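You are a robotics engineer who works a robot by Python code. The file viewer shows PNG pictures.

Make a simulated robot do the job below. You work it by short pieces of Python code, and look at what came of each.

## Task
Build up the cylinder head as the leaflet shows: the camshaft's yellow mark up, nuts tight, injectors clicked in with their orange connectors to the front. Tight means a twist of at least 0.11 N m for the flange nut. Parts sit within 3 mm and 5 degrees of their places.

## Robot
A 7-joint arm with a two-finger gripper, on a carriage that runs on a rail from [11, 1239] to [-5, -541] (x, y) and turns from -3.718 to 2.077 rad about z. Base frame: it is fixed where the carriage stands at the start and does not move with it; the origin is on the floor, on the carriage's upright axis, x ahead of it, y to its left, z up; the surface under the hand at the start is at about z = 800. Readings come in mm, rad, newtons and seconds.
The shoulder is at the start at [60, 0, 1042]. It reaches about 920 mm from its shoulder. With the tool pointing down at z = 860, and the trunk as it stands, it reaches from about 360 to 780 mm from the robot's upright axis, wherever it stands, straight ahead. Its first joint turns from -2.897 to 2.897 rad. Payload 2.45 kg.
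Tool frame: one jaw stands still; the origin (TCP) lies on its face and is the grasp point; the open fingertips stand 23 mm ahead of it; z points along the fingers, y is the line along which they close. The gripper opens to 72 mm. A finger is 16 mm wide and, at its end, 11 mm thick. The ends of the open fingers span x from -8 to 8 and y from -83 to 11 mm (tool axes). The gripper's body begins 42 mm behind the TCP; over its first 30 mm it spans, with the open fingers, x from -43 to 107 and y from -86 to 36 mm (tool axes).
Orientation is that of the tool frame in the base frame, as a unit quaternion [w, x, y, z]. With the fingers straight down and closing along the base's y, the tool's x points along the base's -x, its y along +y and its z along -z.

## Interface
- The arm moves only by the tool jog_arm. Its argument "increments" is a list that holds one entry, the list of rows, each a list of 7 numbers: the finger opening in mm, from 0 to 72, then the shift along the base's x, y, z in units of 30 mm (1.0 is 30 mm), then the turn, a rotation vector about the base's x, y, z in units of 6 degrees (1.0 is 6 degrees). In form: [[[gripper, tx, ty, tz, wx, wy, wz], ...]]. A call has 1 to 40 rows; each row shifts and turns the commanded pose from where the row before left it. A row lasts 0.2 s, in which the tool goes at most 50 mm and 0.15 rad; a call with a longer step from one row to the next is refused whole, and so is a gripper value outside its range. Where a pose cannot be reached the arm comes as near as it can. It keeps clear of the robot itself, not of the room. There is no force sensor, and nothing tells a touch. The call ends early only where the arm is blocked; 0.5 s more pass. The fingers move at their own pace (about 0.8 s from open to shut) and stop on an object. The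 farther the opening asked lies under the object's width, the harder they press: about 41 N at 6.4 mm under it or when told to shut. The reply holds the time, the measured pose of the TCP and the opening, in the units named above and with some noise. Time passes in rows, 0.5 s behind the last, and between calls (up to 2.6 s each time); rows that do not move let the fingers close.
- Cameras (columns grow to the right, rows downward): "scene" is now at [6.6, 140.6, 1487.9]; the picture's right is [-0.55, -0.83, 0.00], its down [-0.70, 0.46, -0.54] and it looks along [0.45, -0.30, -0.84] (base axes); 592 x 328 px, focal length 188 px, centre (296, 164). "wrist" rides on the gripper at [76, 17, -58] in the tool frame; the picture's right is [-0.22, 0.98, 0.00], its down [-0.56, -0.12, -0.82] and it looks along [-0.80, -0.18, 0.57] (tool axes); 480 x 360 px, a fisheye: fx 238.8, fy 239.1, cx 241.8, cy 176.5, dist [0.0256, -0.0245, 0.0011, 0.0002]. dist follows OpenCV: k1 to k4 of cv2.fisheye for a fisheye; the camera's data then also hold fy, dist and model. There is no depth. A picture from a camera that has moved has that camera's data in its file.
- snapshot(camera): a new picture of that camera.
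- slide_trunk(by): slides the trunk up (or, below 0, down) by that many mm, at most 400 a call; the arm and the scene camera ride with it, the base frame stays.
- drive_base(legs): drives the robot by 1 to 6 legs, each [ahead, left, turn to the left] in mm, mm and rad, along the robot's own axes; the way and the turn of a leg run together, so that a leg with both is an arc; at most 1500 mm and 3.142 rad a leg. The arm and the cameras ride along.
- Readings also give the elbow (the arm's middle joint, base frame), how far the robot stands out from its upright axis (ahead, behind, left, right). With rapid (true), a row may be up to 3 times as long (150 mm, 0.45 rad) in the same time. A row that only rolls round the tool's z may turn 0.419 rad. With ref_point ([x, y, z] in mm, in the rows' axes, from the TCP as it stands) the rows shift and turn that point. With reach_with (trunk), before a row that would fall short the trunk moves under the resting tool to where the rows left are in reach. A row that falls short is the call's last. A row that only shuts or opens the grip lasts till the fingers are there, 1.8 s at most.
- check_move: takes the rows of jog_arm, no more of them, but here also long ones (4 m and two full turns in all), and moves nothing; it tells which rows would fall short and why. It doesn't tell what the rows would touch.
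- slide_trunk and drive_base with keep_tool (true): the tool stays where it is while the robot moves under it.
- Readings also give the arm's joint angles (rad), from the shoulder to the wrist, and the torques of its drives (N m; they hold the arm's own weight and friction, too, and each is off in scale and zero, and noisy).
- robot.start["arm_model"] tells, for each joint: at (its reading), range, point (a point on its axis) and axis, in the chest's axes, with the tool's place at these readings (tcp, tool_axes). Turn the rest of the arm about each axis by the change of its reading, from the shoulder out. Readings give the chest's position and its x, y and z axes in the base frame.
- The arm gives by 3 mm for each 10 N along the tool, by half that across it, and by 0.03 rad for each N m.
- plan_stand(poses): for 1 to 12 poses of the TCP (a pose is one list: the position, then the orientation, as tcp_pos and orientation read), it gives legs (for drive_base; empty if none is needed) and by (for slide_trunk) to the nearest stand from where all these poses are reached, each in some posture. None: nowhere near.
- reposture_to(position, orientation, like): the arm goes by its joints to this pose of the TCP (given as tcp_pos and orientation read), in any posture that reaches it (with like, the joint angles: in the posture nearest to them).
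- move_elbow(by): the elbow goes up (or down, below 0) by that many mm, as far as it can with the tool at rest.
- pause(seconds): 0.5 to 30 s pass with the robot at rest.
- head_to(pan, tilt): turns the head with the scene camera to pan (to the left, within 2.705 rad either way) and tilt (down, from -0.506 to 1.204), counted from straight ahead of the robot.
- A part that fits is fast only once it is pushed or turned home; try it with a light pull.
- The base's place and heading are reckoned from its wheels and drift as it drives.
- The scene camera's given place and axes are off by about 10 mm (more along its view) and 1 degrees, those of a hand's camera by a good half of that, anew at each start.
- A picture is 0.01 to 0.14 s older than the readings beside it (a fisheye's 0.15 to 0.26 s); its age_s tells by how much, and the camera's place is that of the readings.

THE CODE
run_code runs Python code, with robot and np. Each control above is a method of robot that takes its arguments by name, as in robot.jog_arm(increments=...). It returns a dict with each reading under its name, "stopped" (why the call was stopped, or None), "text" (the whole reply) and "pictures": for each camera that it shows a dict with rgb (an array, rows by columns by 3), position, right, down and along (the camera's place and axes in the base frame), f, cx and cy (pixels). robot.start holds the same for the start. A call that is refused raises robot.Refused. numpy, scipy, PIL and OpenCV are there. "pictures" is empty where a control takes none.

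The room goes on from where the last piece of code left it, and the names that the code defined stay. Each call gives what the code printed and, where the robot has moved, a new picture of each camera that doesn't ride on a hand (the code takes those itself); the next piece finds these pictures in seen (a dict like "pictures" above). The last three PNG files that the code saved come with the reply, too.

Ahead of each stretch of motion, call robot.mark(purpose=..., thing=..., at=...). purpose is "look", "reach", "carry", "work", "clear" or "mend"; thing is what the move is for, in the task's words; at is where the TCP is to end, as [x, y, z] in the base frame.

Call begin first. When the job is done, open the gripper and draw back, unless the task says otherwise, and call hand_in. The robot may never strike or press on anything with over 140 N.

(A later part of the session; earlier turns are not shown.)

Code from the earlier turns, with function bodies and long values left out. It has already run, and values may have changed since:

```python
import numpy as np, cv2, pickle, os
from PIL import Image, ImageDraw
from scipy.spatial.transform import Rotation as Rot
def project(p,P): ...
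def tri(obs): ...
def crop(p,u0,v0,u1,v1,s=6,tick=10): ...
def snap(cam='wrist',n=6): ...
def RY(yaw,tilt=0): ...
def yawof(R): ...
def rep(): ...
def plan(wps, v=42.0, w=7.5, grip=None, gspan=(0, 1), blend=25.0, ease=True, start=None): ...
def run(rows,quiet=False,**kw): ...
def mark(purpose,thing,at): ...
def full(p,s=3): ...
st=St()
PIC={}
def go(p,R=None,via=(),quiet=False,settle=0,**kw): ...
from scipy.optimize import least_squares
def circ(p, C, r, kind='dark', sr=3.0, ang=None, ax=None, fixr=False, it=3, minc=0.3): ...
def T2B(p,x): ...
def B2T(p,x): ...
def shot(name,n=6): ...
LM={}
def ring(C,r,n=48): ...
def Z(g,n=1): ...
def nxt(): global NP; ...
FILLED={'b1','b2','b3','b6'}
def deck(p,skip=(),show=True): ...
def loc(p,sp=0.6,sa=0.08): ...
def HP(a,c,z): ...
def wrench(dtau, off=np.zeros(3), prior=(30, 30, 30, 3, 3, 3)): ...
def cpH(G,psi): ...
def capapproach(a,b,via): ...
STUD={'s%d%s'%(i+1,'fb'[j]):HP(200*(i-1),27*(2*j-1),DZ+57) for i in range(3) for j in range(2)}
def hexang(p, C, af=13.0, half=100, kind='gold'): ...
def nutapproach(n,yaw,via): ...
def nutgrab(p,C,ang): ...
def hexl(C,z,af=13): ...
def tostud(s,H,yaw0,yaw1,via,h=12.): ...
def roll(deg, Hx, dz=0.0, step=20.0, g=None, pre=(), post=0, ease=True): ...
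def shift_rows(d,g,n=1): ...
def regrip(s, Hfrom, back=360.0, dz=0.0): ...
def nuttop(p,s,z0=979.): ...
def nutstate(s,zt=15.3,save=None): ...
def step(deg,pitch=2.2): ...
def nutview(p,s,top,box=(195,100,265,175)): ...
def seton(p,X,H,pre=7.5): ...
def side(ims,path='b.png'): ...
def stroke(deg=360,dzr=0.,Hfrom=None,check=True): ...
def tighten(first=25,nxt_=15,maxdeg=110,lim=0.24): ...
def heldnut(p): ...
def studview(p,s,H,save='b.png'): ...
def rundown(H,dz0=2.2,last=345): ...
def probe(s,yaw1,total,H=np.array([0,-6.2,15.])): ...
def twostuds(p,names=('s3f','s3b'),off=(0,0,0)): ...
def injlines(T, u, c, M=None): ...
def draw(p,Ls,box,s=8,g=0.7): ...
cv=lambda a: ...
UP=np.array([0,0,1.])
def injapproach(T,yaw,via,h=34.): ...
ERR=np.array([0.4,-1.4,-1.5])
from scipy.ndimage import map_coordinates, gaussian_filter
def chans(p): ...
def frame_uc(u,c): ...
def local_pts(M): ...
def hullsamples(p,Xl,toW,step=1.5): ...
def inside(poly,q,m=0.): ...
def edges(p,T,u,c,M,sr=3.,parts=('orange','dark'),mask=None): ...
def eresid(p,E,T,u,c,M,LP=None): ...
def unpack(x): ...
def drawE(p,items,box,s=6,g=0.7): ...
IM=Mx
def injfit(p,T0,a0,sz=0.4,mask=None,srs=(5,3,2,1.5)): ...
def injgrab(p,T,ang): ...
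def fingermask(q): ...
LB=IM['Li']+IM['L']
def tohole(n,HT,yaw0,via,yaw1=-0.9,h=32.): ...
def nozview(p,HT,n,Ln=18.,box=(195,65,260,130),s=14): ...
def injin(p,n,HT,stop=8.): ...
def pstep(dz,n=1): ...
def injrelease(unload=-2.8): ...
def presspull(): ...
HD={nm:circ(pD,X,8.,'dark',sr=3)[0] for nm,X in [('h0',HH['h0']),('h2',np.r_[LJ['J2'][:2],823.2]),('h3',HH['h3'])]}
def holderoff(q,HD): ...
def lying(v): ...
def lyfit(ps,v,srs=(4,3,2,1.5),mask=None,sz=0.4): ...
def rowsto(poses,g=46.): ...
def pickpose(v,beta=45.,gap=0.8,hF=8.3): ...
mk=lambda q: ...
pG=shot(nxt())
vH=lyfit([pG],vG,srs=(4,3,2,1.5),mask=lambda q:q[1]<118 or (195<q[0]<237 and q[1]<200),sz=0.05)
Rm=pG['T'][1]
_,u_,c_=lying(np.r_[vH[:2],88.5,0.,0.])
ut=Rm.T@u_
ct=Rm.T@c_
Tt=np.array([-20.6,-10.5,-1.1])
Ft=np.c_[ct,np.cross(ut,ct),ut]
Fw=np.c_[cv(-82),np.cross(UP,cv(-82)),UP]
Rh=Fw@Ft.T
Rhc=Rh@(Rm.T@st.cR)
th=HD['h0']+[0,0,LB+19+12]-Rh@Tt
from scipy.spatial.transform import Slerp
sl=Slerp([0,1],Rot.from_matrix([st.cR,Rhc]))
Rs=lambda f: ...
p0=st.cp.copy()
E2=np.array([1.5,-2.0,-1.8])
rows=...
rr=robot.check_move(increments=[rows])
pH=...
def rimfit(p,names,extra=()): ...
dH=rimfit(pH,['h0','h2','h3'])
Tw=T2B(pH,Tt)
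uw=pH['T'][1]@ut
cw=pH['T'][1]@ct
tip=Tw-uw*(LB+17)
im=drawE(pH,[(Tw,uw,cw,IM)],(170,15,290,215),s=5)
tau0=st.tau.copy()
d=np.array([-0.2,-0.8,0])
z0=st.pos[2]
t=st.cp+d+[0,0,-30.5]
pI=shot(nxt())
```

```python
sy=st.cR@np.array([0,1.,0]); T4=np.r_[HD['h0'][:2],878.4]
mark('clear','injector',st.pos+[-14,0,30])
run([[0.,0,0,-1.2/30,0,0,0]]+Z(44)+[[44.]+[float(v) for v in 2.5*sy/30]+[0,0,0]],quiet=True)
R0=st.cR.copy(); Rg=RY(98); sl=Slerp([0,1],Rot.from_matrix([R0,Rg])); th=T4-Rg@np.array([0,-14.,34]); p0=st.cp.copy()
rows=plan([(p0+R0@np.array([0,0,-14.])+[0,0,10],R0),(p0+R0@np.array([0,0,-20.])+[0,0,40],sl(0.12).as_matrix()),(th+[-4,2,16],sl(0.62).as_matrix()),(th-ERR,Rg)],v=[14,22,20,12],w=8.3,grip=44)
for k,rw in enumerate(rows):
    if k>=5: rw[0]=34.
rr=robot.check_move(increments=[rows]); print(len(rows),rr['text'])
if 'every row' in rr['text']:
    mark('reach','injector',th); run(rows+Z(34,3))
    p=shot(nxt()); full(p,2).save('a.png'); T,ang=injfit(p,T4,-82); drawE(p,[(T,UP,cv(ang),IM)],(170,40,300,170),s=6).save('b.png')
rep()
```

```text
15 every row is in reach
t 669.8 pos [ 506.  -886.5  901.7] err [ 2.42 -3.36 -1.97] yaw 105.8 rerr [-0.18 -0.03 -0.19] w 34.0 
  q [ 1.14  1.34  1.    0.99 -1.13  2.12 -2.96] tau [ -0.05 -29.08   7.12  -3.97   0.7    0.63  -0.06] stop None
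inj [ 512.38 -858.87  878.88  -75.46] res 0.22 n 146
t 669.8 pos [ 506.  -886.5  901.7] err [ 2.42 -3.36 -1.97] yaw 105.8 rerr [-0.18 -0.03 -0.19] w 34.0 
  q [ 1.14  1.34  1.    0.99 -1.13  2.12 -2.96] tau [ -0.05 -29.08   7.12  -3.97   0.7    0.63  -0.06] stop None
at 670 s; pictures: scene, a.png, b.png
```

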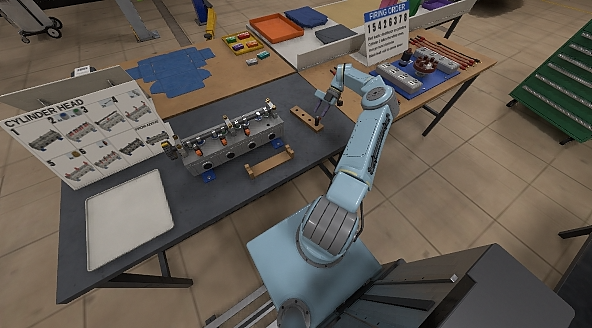

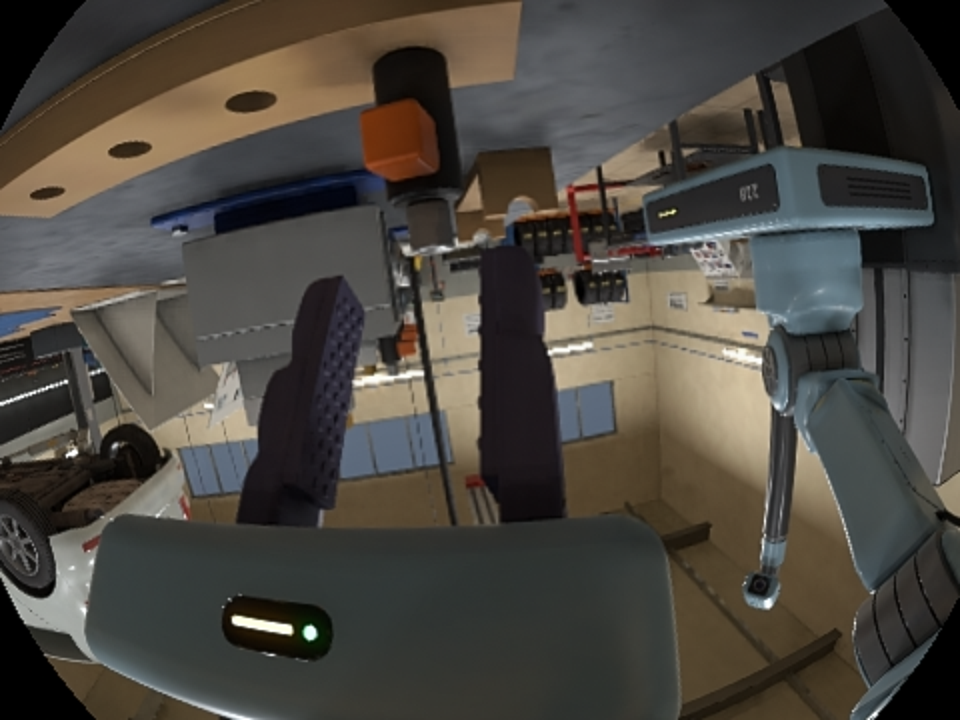

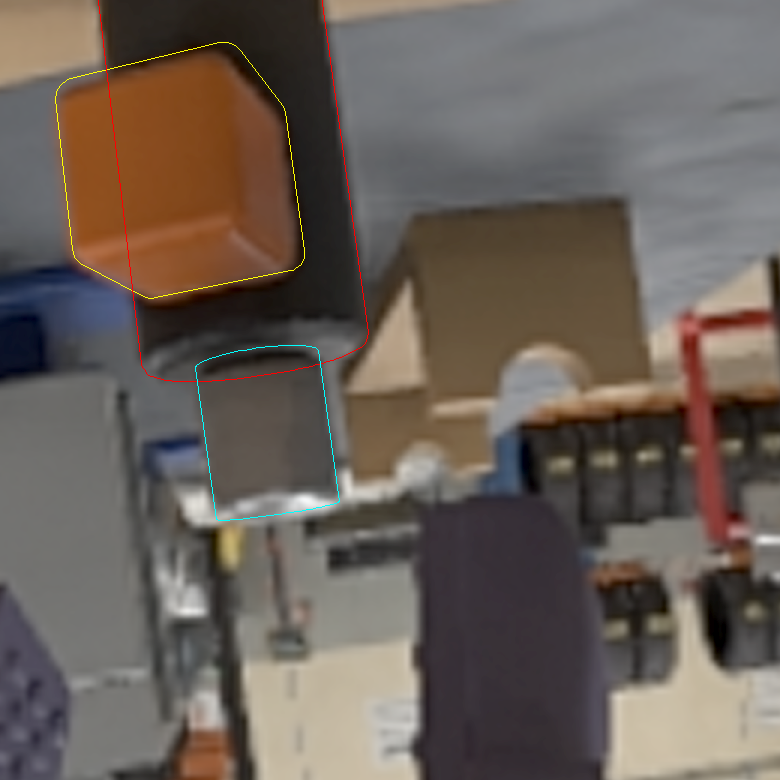

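```python
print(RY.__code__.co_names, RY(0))
R0=np.diag([-1.,1.,-1.]); print(RY(0),RY(8,45))
assert np.allclose(RY(0),np.diag([-1.,1,-1])) and abs(RY(8,45)[0,2]-0.70)<0.01
T4=np.array([511.6,-858.,878.5])
r=None; Rg=RY(101); th=T4-Rg@np.array([0,-14.,34]); Ecur=np.array([1.5,-2.5,-2.])
Ra=st.cR.copy(); sl=Slerp([0,1],Rot.from_matrix([Ra,Rg]))
rows=plan([(0.5*(st.cp+th-Ecur)+[0,0,6],sl(0.5).as_matrix()),(th-Ecur,Rg)],v=[12,10],w=8.0,grip=34)
rr=robot.check_move(increments=[rows]); print(len(rows),rr['text'],th)
if 'every row' in rr['text']:
    mark('reach','injector',th); run(rows+Z(34,3))
    p=shot(nxt()); full(p,2).save('a.png'); T,ang=injfit(p,T4,-79); drawE(p,[(T,UP,cv(ang),IM)],(170,40,300,170),s=6).save('b.png')
rep()
```

```text
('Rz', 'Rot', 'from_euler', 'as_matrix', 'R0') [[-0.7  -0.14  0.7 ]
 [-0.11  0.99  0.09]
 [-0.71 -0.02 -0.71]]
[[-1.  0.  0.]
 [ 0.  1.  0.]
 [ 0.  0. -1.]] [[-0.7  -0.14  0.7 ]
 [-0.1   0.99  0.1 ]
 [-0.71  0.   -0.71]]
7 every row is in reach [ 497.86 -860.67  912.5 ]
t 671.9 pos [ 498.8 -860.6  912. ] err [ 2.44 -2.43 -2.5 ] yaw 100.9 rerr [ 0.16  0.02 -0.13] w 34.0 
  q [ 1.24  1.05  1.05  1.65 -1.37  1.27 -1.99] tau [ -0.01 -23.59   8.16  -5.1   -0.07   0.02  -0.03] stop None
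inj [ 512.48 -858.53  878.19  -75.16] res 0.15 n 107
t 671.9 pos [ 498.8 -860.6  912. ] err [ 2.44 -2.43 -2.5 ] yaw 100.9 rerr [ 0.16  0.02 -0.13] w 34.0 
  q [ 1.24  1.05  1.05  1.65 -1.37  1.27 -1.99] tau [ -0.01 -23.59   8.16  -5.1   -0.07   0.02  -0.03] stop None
at 672 s; pictures: scene, a.png, b.png
```

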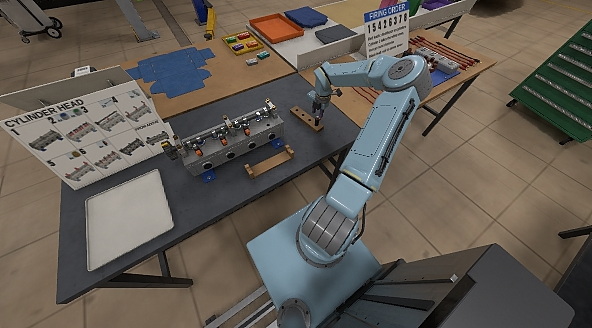

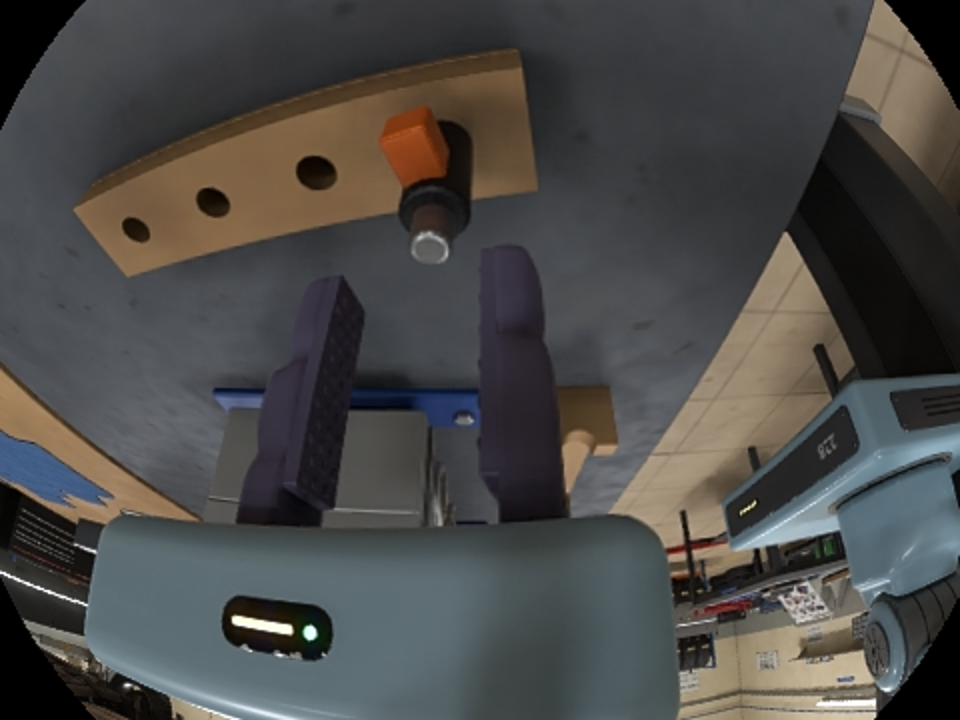

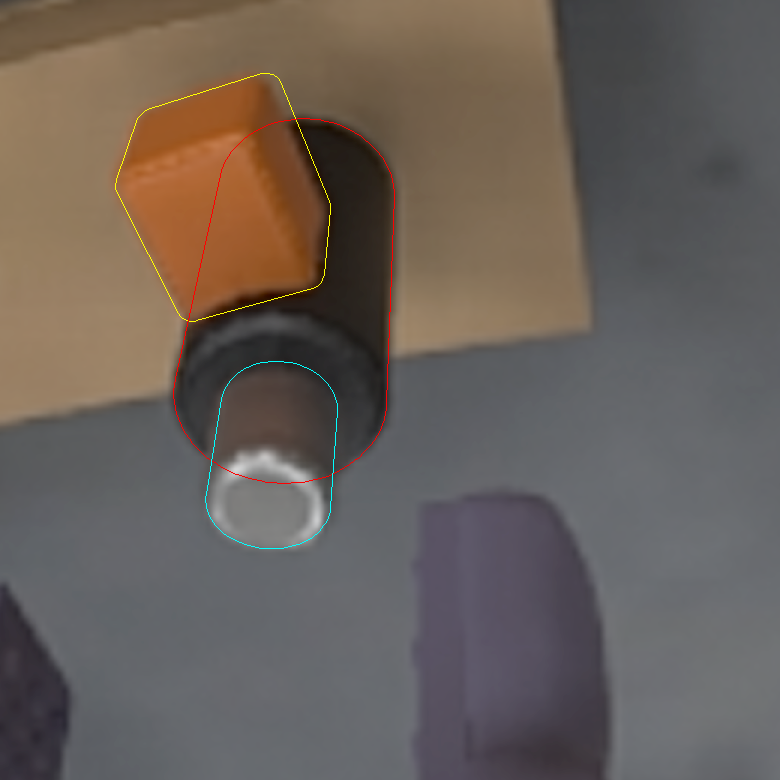

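```python
pJ=p
HJ={nm:circ(pJ,HD[nm],8.,'dark',sr=3)[0] for nm in ['h1','h2','h3']}; print(HJ)
q=injgrab(pJ,T,-74.8)
off=holderoff(q,HJ); print('by holes',B2T(q,T+off))
T3,a3=injfit(q,T+off,-75,sz=0.1,mask=fingermask,srs=(3,2,1.5)); HT=B2T(q,T3); da=a3+180-yawof(q['T'][1]); print('direct',HT,da)
n='i4'
if 18.5<st.w<20.5 and abs(HT[0])<2.5 and abs(da)<3:
    HT=np.array([HT[0]+0.2,-10.0,HT[2]]); ERR=np.array([1.5,-2.6,-2.])
    p=tohole(n,HT,yawof(st.cR),[[518,-795,990],[545,-700,1035]],yaw1=-0.3-da)
    deck(p); loc(p,sp=1.5,sa=0.15); print('hole in tool',B2T(p,LM[n]),'yaw',yawof(p['T'][1]))
    nozview(p,HT,n,s=10).save('b.png')
```

```text
{'h1': array([ 561.02, -850.52,  823.2 ]), 'h2': array([ 610.57, -843.26,  823.2 ]), 'h3': array([ 660.08, -835.95,  823.2 ])}
dy 4.362277307193352
t 674.1 pos [ 502.6 -861.8  861.3] err [ 1.99 -2.59 -2.29] yaw 105.5 rerr [0.07 0.09 0.16] w 19.7 
  q [ 1.21  1.13  0.99  1.64 -1.42  1.19 -2.01] tau [ -0.05 -25.13   8.    -4.5   -0.1   -0.03  -0.01] stop None
top in tool [ -0.08 -10.74 -16.75]
holder off [ 0.13 -0.01  0.11] ['h1', 'h2', 'h3']
by holes [ -0.04 -10.86 -16.85]
inj [ 511.67 -858.36  878.28  -73.81] res 0.26 n 70
direct [ -0.46 -10.   -16.84] 0.7067861798250732
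19 every row is in reach
t 678.6 pos [ 556.9 -604.6  986.1] err [-0.21 -0.97 -1.39] yaw -1.1 rerr [ 0.    0.11 -0.14] w 19.7 
  q [ 0.78  0.79  0.98  1.77 -1.09  1.19  0.2 ] tau [ -0.02 -21.79   6.4   -6.46  -0.17   0.21  -0.04] stop None
deck marks ['i4']
loc [ 0.23 -0.01  0.15 -0.   -0.    0.  ] {'i4': 0.0}
hole in tool [ -0.62 -11.79  70.84] yaw -1.2027516655602963
at 679 s; pictures: scene, a.png, b.png
```

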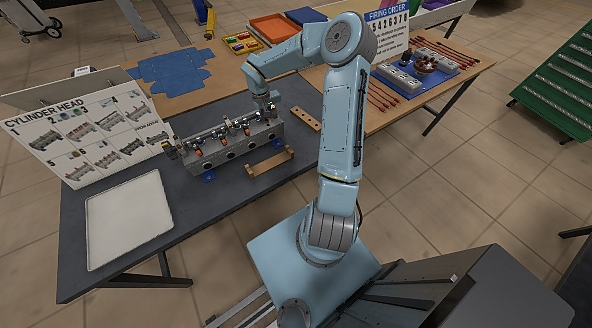

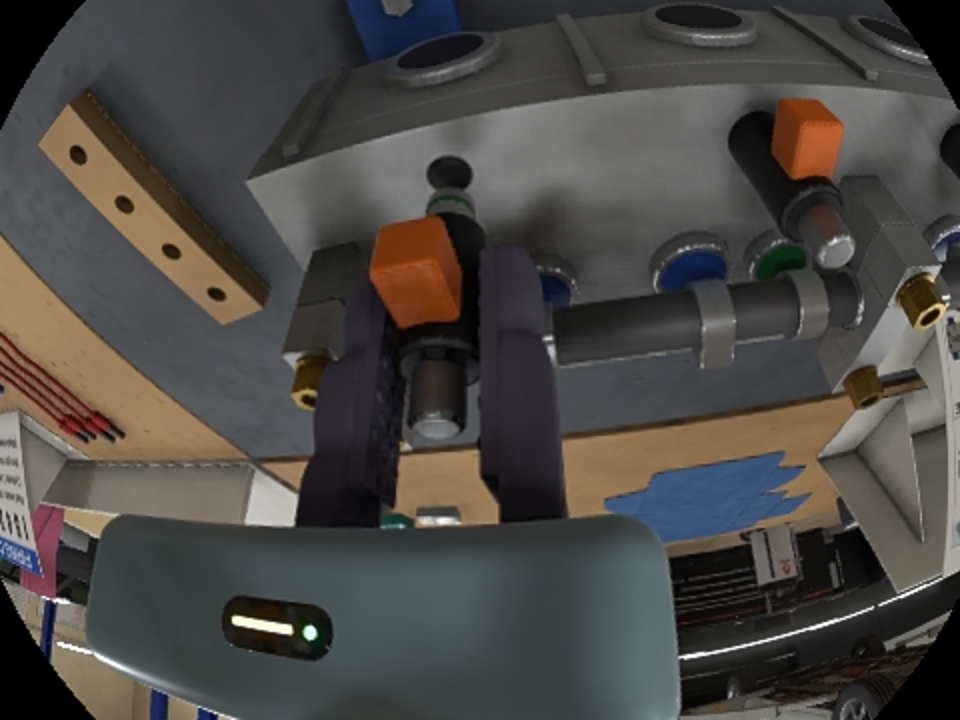

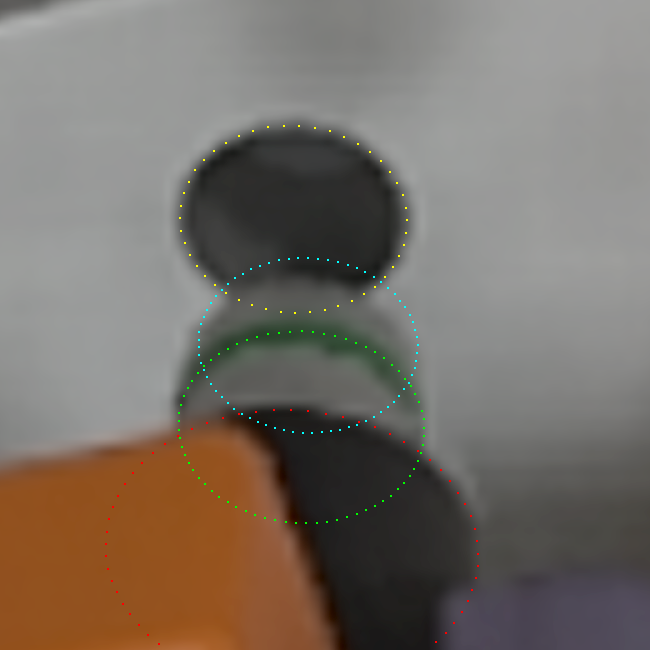

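```python
Ti,ai=injfit(p,LM['i3']+[0,0,55.3],179.5,sz=2.); print('i3 injector',Ti-LM['i3'],ai)
seat,zs,tau0=injin(p,n,HT+[0.1,0.4,0])
ok=presspull()
p4=shot(nxt()); Ti2,_=injfit(p4,Ti,179.5,sz=2.); print('hole in tool',B2T(p4,LM[n]+Ti2-Ti),HT[2]+LB); full(p4,2).save('a.png')
```

```text
inj [ 559.5  -515.49  971.18  178.46] res 0.12 n 124
i3 injector [-0.14  0.89 55.6 ] 178.45692997172827
corr [ 0.41 -2.2  -0.  ] gap 32.89060088853533
t 680.1 pos [ 559.6 -607.7  960.3] err [ 2.08 -1.87 -2.3 ] yaw -1.1 rerr [ 0.12  0.23 -0.14] w 19.7 
  q [ 0.76  0.82  0.95  1.79 -1.11  1.14  0.23] tau [  2.04 -21.15   4.96  -6.32  -0.75  -0.03  -0.05] stop None
F [-2.41 -3.44 -2.44  0.09 -0.85  0.01] z over seat 7.1
cmd over seat -10.0 z over seat 0.1 F [  3.89  -1.89 -28.53] tau2 -11.0 w 19.7
cmd over seat 4.0 z over seat 0.1 F [ 0.79 -6.43  9.19] tau2 -26.2 w 19.7
rise 0.0
inj [ 559.81 -516.26  969.87  176.36] res 0.21 n 145
hole in tool [ -0.49 -10.22  38.53] 37.9464490550634
at 682 s; pictures: scene, a.png
```

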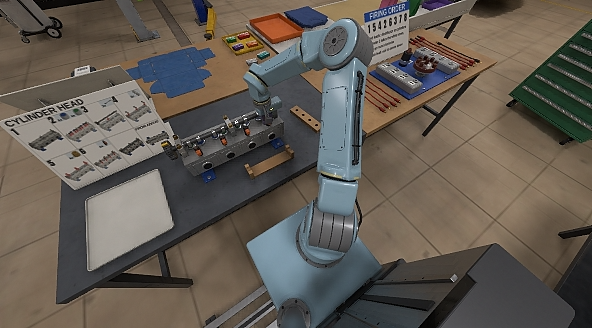

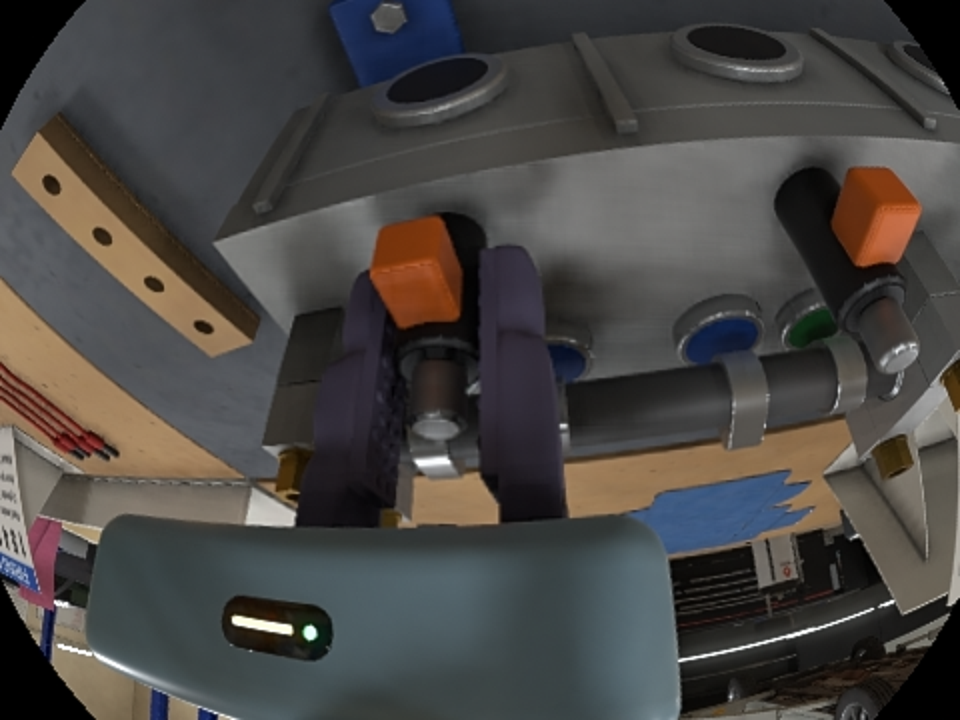

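```python
FILLED.add('i4')
injrelease(-3.6)
t=np.array([545,-500,1125.]); mark('clear','injector',t)
go(t,RY(0),via=[(np.array([553,-575,1075.]),None)],v=[38,30],grip=50,settle=3)
pZ=shot(nxt(),4); full(pZ,3).save('a.png')
sc=snap('scene',4); crop(sc,150,80,330,200,s=6,tick=0).save('b.png')
```

```text
t 686.1 pos [ 547.  -503.9 1122. ] err [ 2.  -3.9 -3. ] yaw -0.2 rerr [-0.   -0.   -0.23] w 49.8 
  q [ 0.66  0.59  1.1   1.64 -0.98  1.5   0.12] tau [  0.19 -17.45   5.28  -7.24  -0.19   0.11  -0.02] stop None
at 686 s; pictures: scene, a.png, b.png
```

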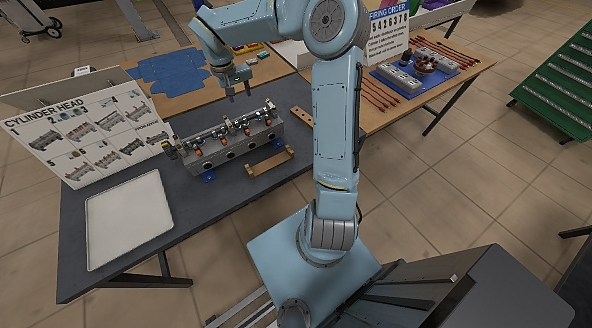

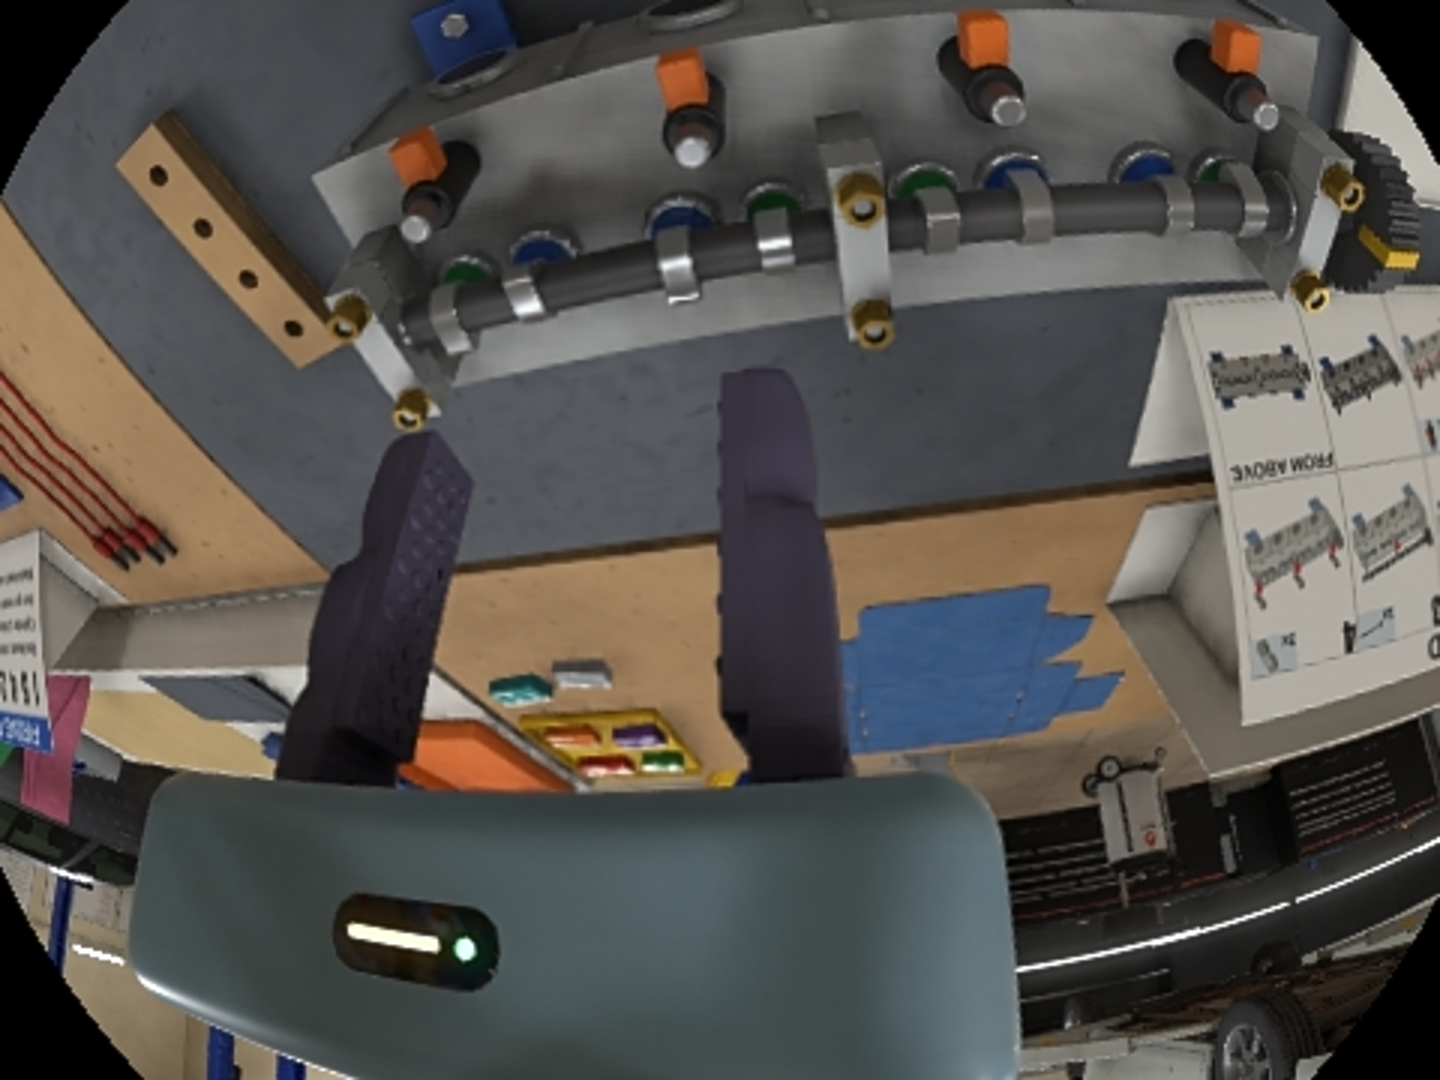

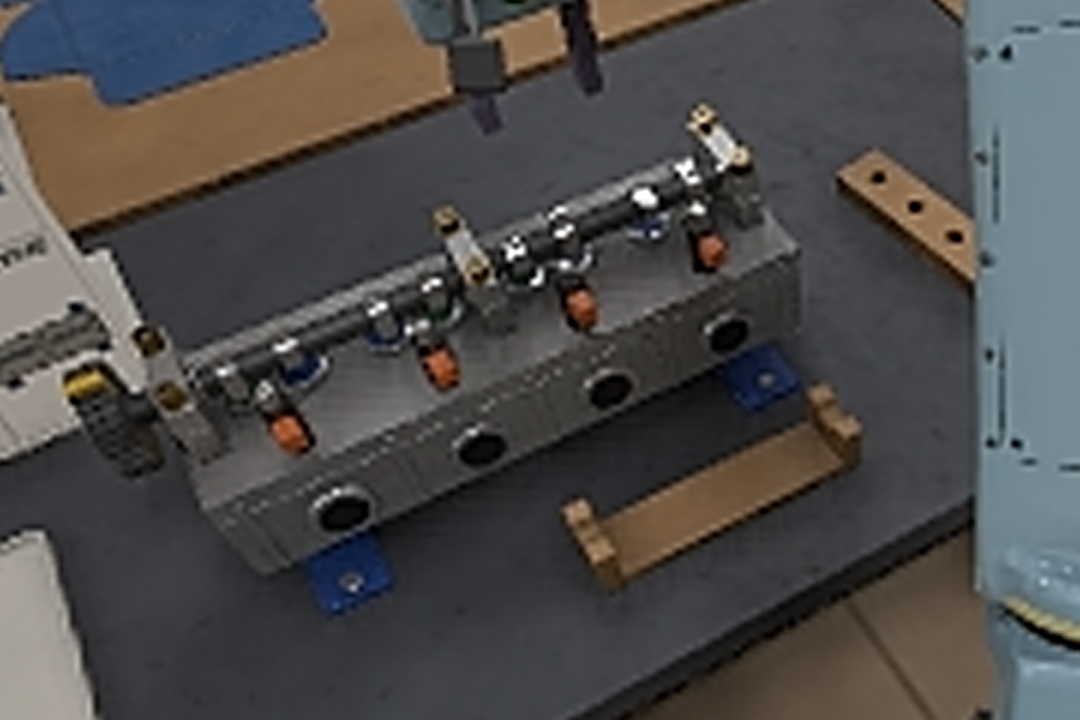

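```python
for n in ['i1','i2','i3','i4']:
    Ti,ai=injfit(pZ,LM[n]+[0,0,55.3],179.5,sz=0.5,srs=(4,3,2,1.5)); print(n,'offset',Ti-LM[n]-[0,0,55.3],'angle off %.1f'%(ai-179.5))
ims=[]
Ls=[(ring(np.r_[STUD[s][:2],975.0],4.2),(255,0,0)) for s in STUD]+[(ring(STUD[s]-[0,0,9],8.5),(0,255,0)) for s in STUD]
for s in STUD:
    c=project(pZ,STUD[s][None])[0].astype(int); ims.append(draw(pZ,Ls,np.array([c[0]-14,c[1]-16,c[0]+14,c[1]+14]),s=8))
side(ims,'a.png')
# the yellow mark against the upright through the camshaft's axis
pk=[PIC[k] for k in PIC if 'T' in PIC[k] and np.linalg.norm(PIC[k]['T'][0]-[561,-307.3,985.3])<3][0]
def marklines(deg):
    a=np.radians(deg); out=[]
    for aa in (-229,-250): out.append(np.array([HP(aa,r*np.sin(a),943.4+r*np.cos(a)) for r in np.linspace(15,40,14)]))
    out.append(np.array([HP(aa,39*np.sin(a),943.4+39*np.cos(a)) for aa in np.linspace(-229,-250,12)])); return out
Lm=[(L,(255,0,0)) for L in marklines(0)]+[(L,(0,255,255)) for d_ in (-10,10) for L in marklines(d_)]
side([draw(pk,Lm,np.array([340,150,420,225]),s=9),draw(pZ,Lm,np.array([435,55,480,105]),s=13)],'b.png')
```

```text
inj [ 560.67 -317.1   970.72  179.87] res 0.12 n 59
i1 offset [-0.64 -0.63 -0.11] angle off 0.4
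inj [ 559.94 -417.17  970.79  181.11] res 0.19 n 57
i2 offset [-0.53 -0.67 -0.09] angle off 1.6
inj [ 559.09 -517.11  970.82  178.14] res 0.10 n 54
i3 offset [-0.55 -0.73 -0.05] angle off -1.4
inj [ 558.37 -617.    970.75  177.64] res 0.15 n 58
i4 offset [-0.32 -0.76 -0.1 ] angle off -1.9
Traceback (most recent call last):
  File "code169", line 14, in <module>
    Lm=[(L,(255,0,0)) for L in marklines(0)]+[(L,(0,255,255)) for d_ in (-10,10) for L in marklines(d_)]
                               ~~~~~~~~~^^^
  File "code169", line 12, in marklines
    for aa in (-229,-250): out.append(np.array([HP(aa,r*np.sin(a),943.4+r*np.cos(a)) for r in np.linspace(15,40,14)]))
                                                ~~^^^^^^^^^^^^^^^^^^^^^^^^^^^^^^^^^^
  File "code52", line 4, in HP
    def HP(a,c,z): return np.array([mid[0],mid[1],0])+a*ax+c*cr+[0,0,z]
                          ~~~~~~~~^^^^^^^^^^^^^^^^^^^
ValueError: setting an array element with a sequence. The requested array has an inhomogeneous shape after 1 dimensions. The detected shape was (3,) + inhomogeneous part.
at 686 s; pictures: a.png
```

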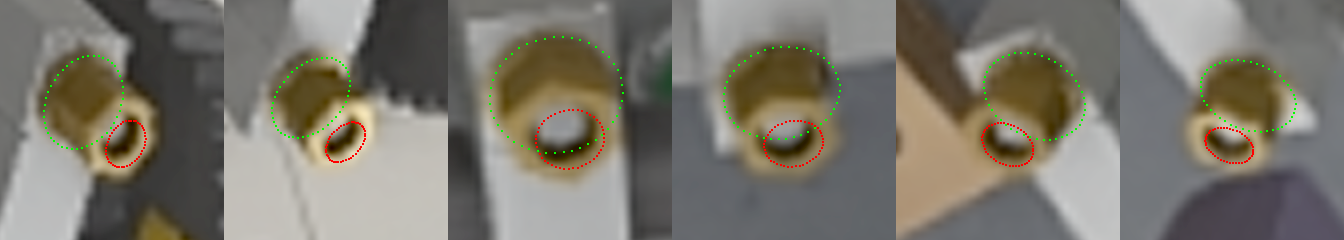

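```python
mid=np.array([615.87,-466.97,0.]); ax=np.array([-0.0091,-1,0.]); cr=np.array([1,-0.0091,0.])
Lm=[(L,(255,0,0)) for L in marklines(0)]+[(L,(0,255,255)) for d_ in (-10,10) for L in marklines(d_)]
side([draw(pk,Lm,np.array([340,150,420,225]),s=9),draw(PIC['w101'],Lm,np.array([105,70,185,150]),s=8)],'b.png')
```

```text
at 686 s; pictures: b.png
```

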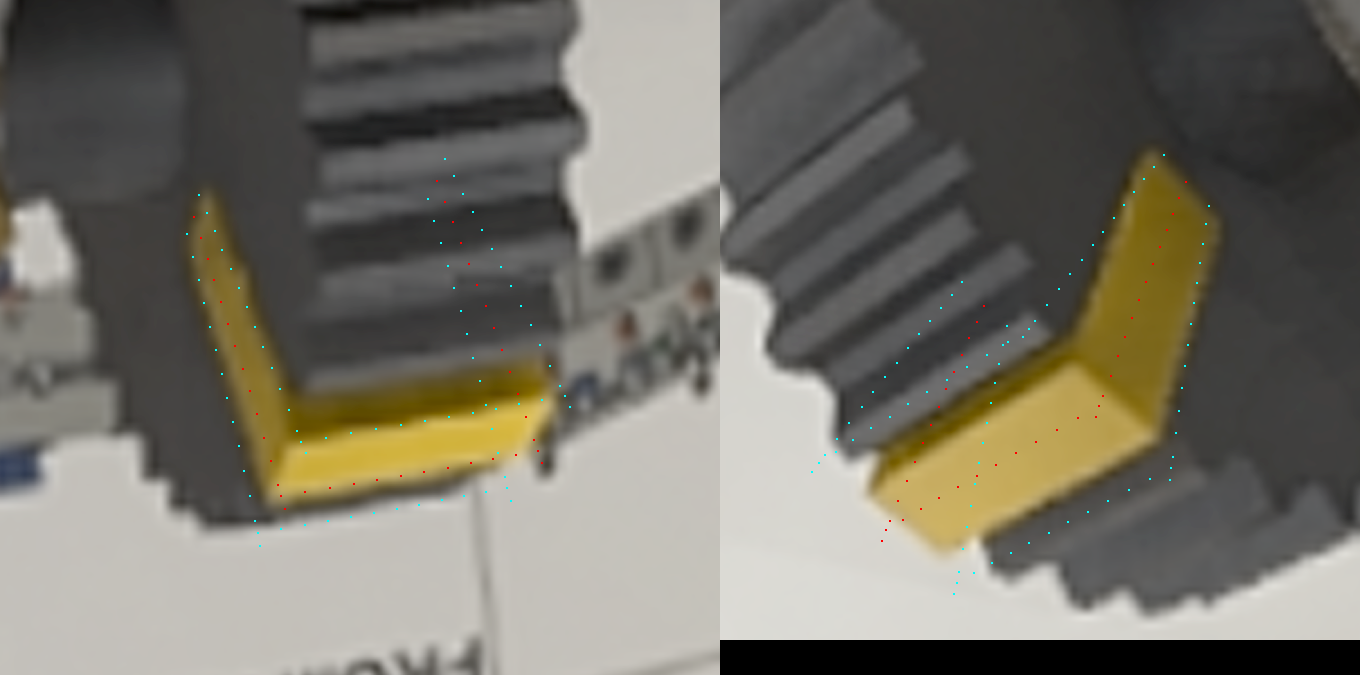

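```python
A_=[(290,438),(272,503),(551,397),(527,452)]; B_=[(1158,435),(1075,362),(950,553),(868,490)]
Cs=[]
for a_,b_ in zip(A_,B_):
    X_,e_=tri([(pk,340+a_[0]/9-0.5,150+a_[1]/9-0.5),(PIC['w101'],105+(b_[0]-720)/8-0.5,70+b_[1]/8-0.5)]); Cs.append(X_); print(X_,np.round(e_,2))
Cm=np.mean(Cs,0); c_=(Cm-mid)@cr; print('across',c_,'up',Cm[2]-943.4,'angle',np.degrees(np.arctan2(c_,Cm[2]-943.4)))
```

```text
[ 613.24 -237.91  980.12] [0.25 0.32]
[ 621.08 -237.88  980.95] [0.08 0.09]
[ 613.27 -217.24  980.36] [0.03 0.03]
[ 620.92 -216.75  980.57] [0.17 0.2 ]
across -0.9226880368053805 up 37.100846114933574 angle -1.4246369179857183
at 686 s; pictures: none, as the robot has not moved
```

Request:
hand_in()

```text
Handed in.
```

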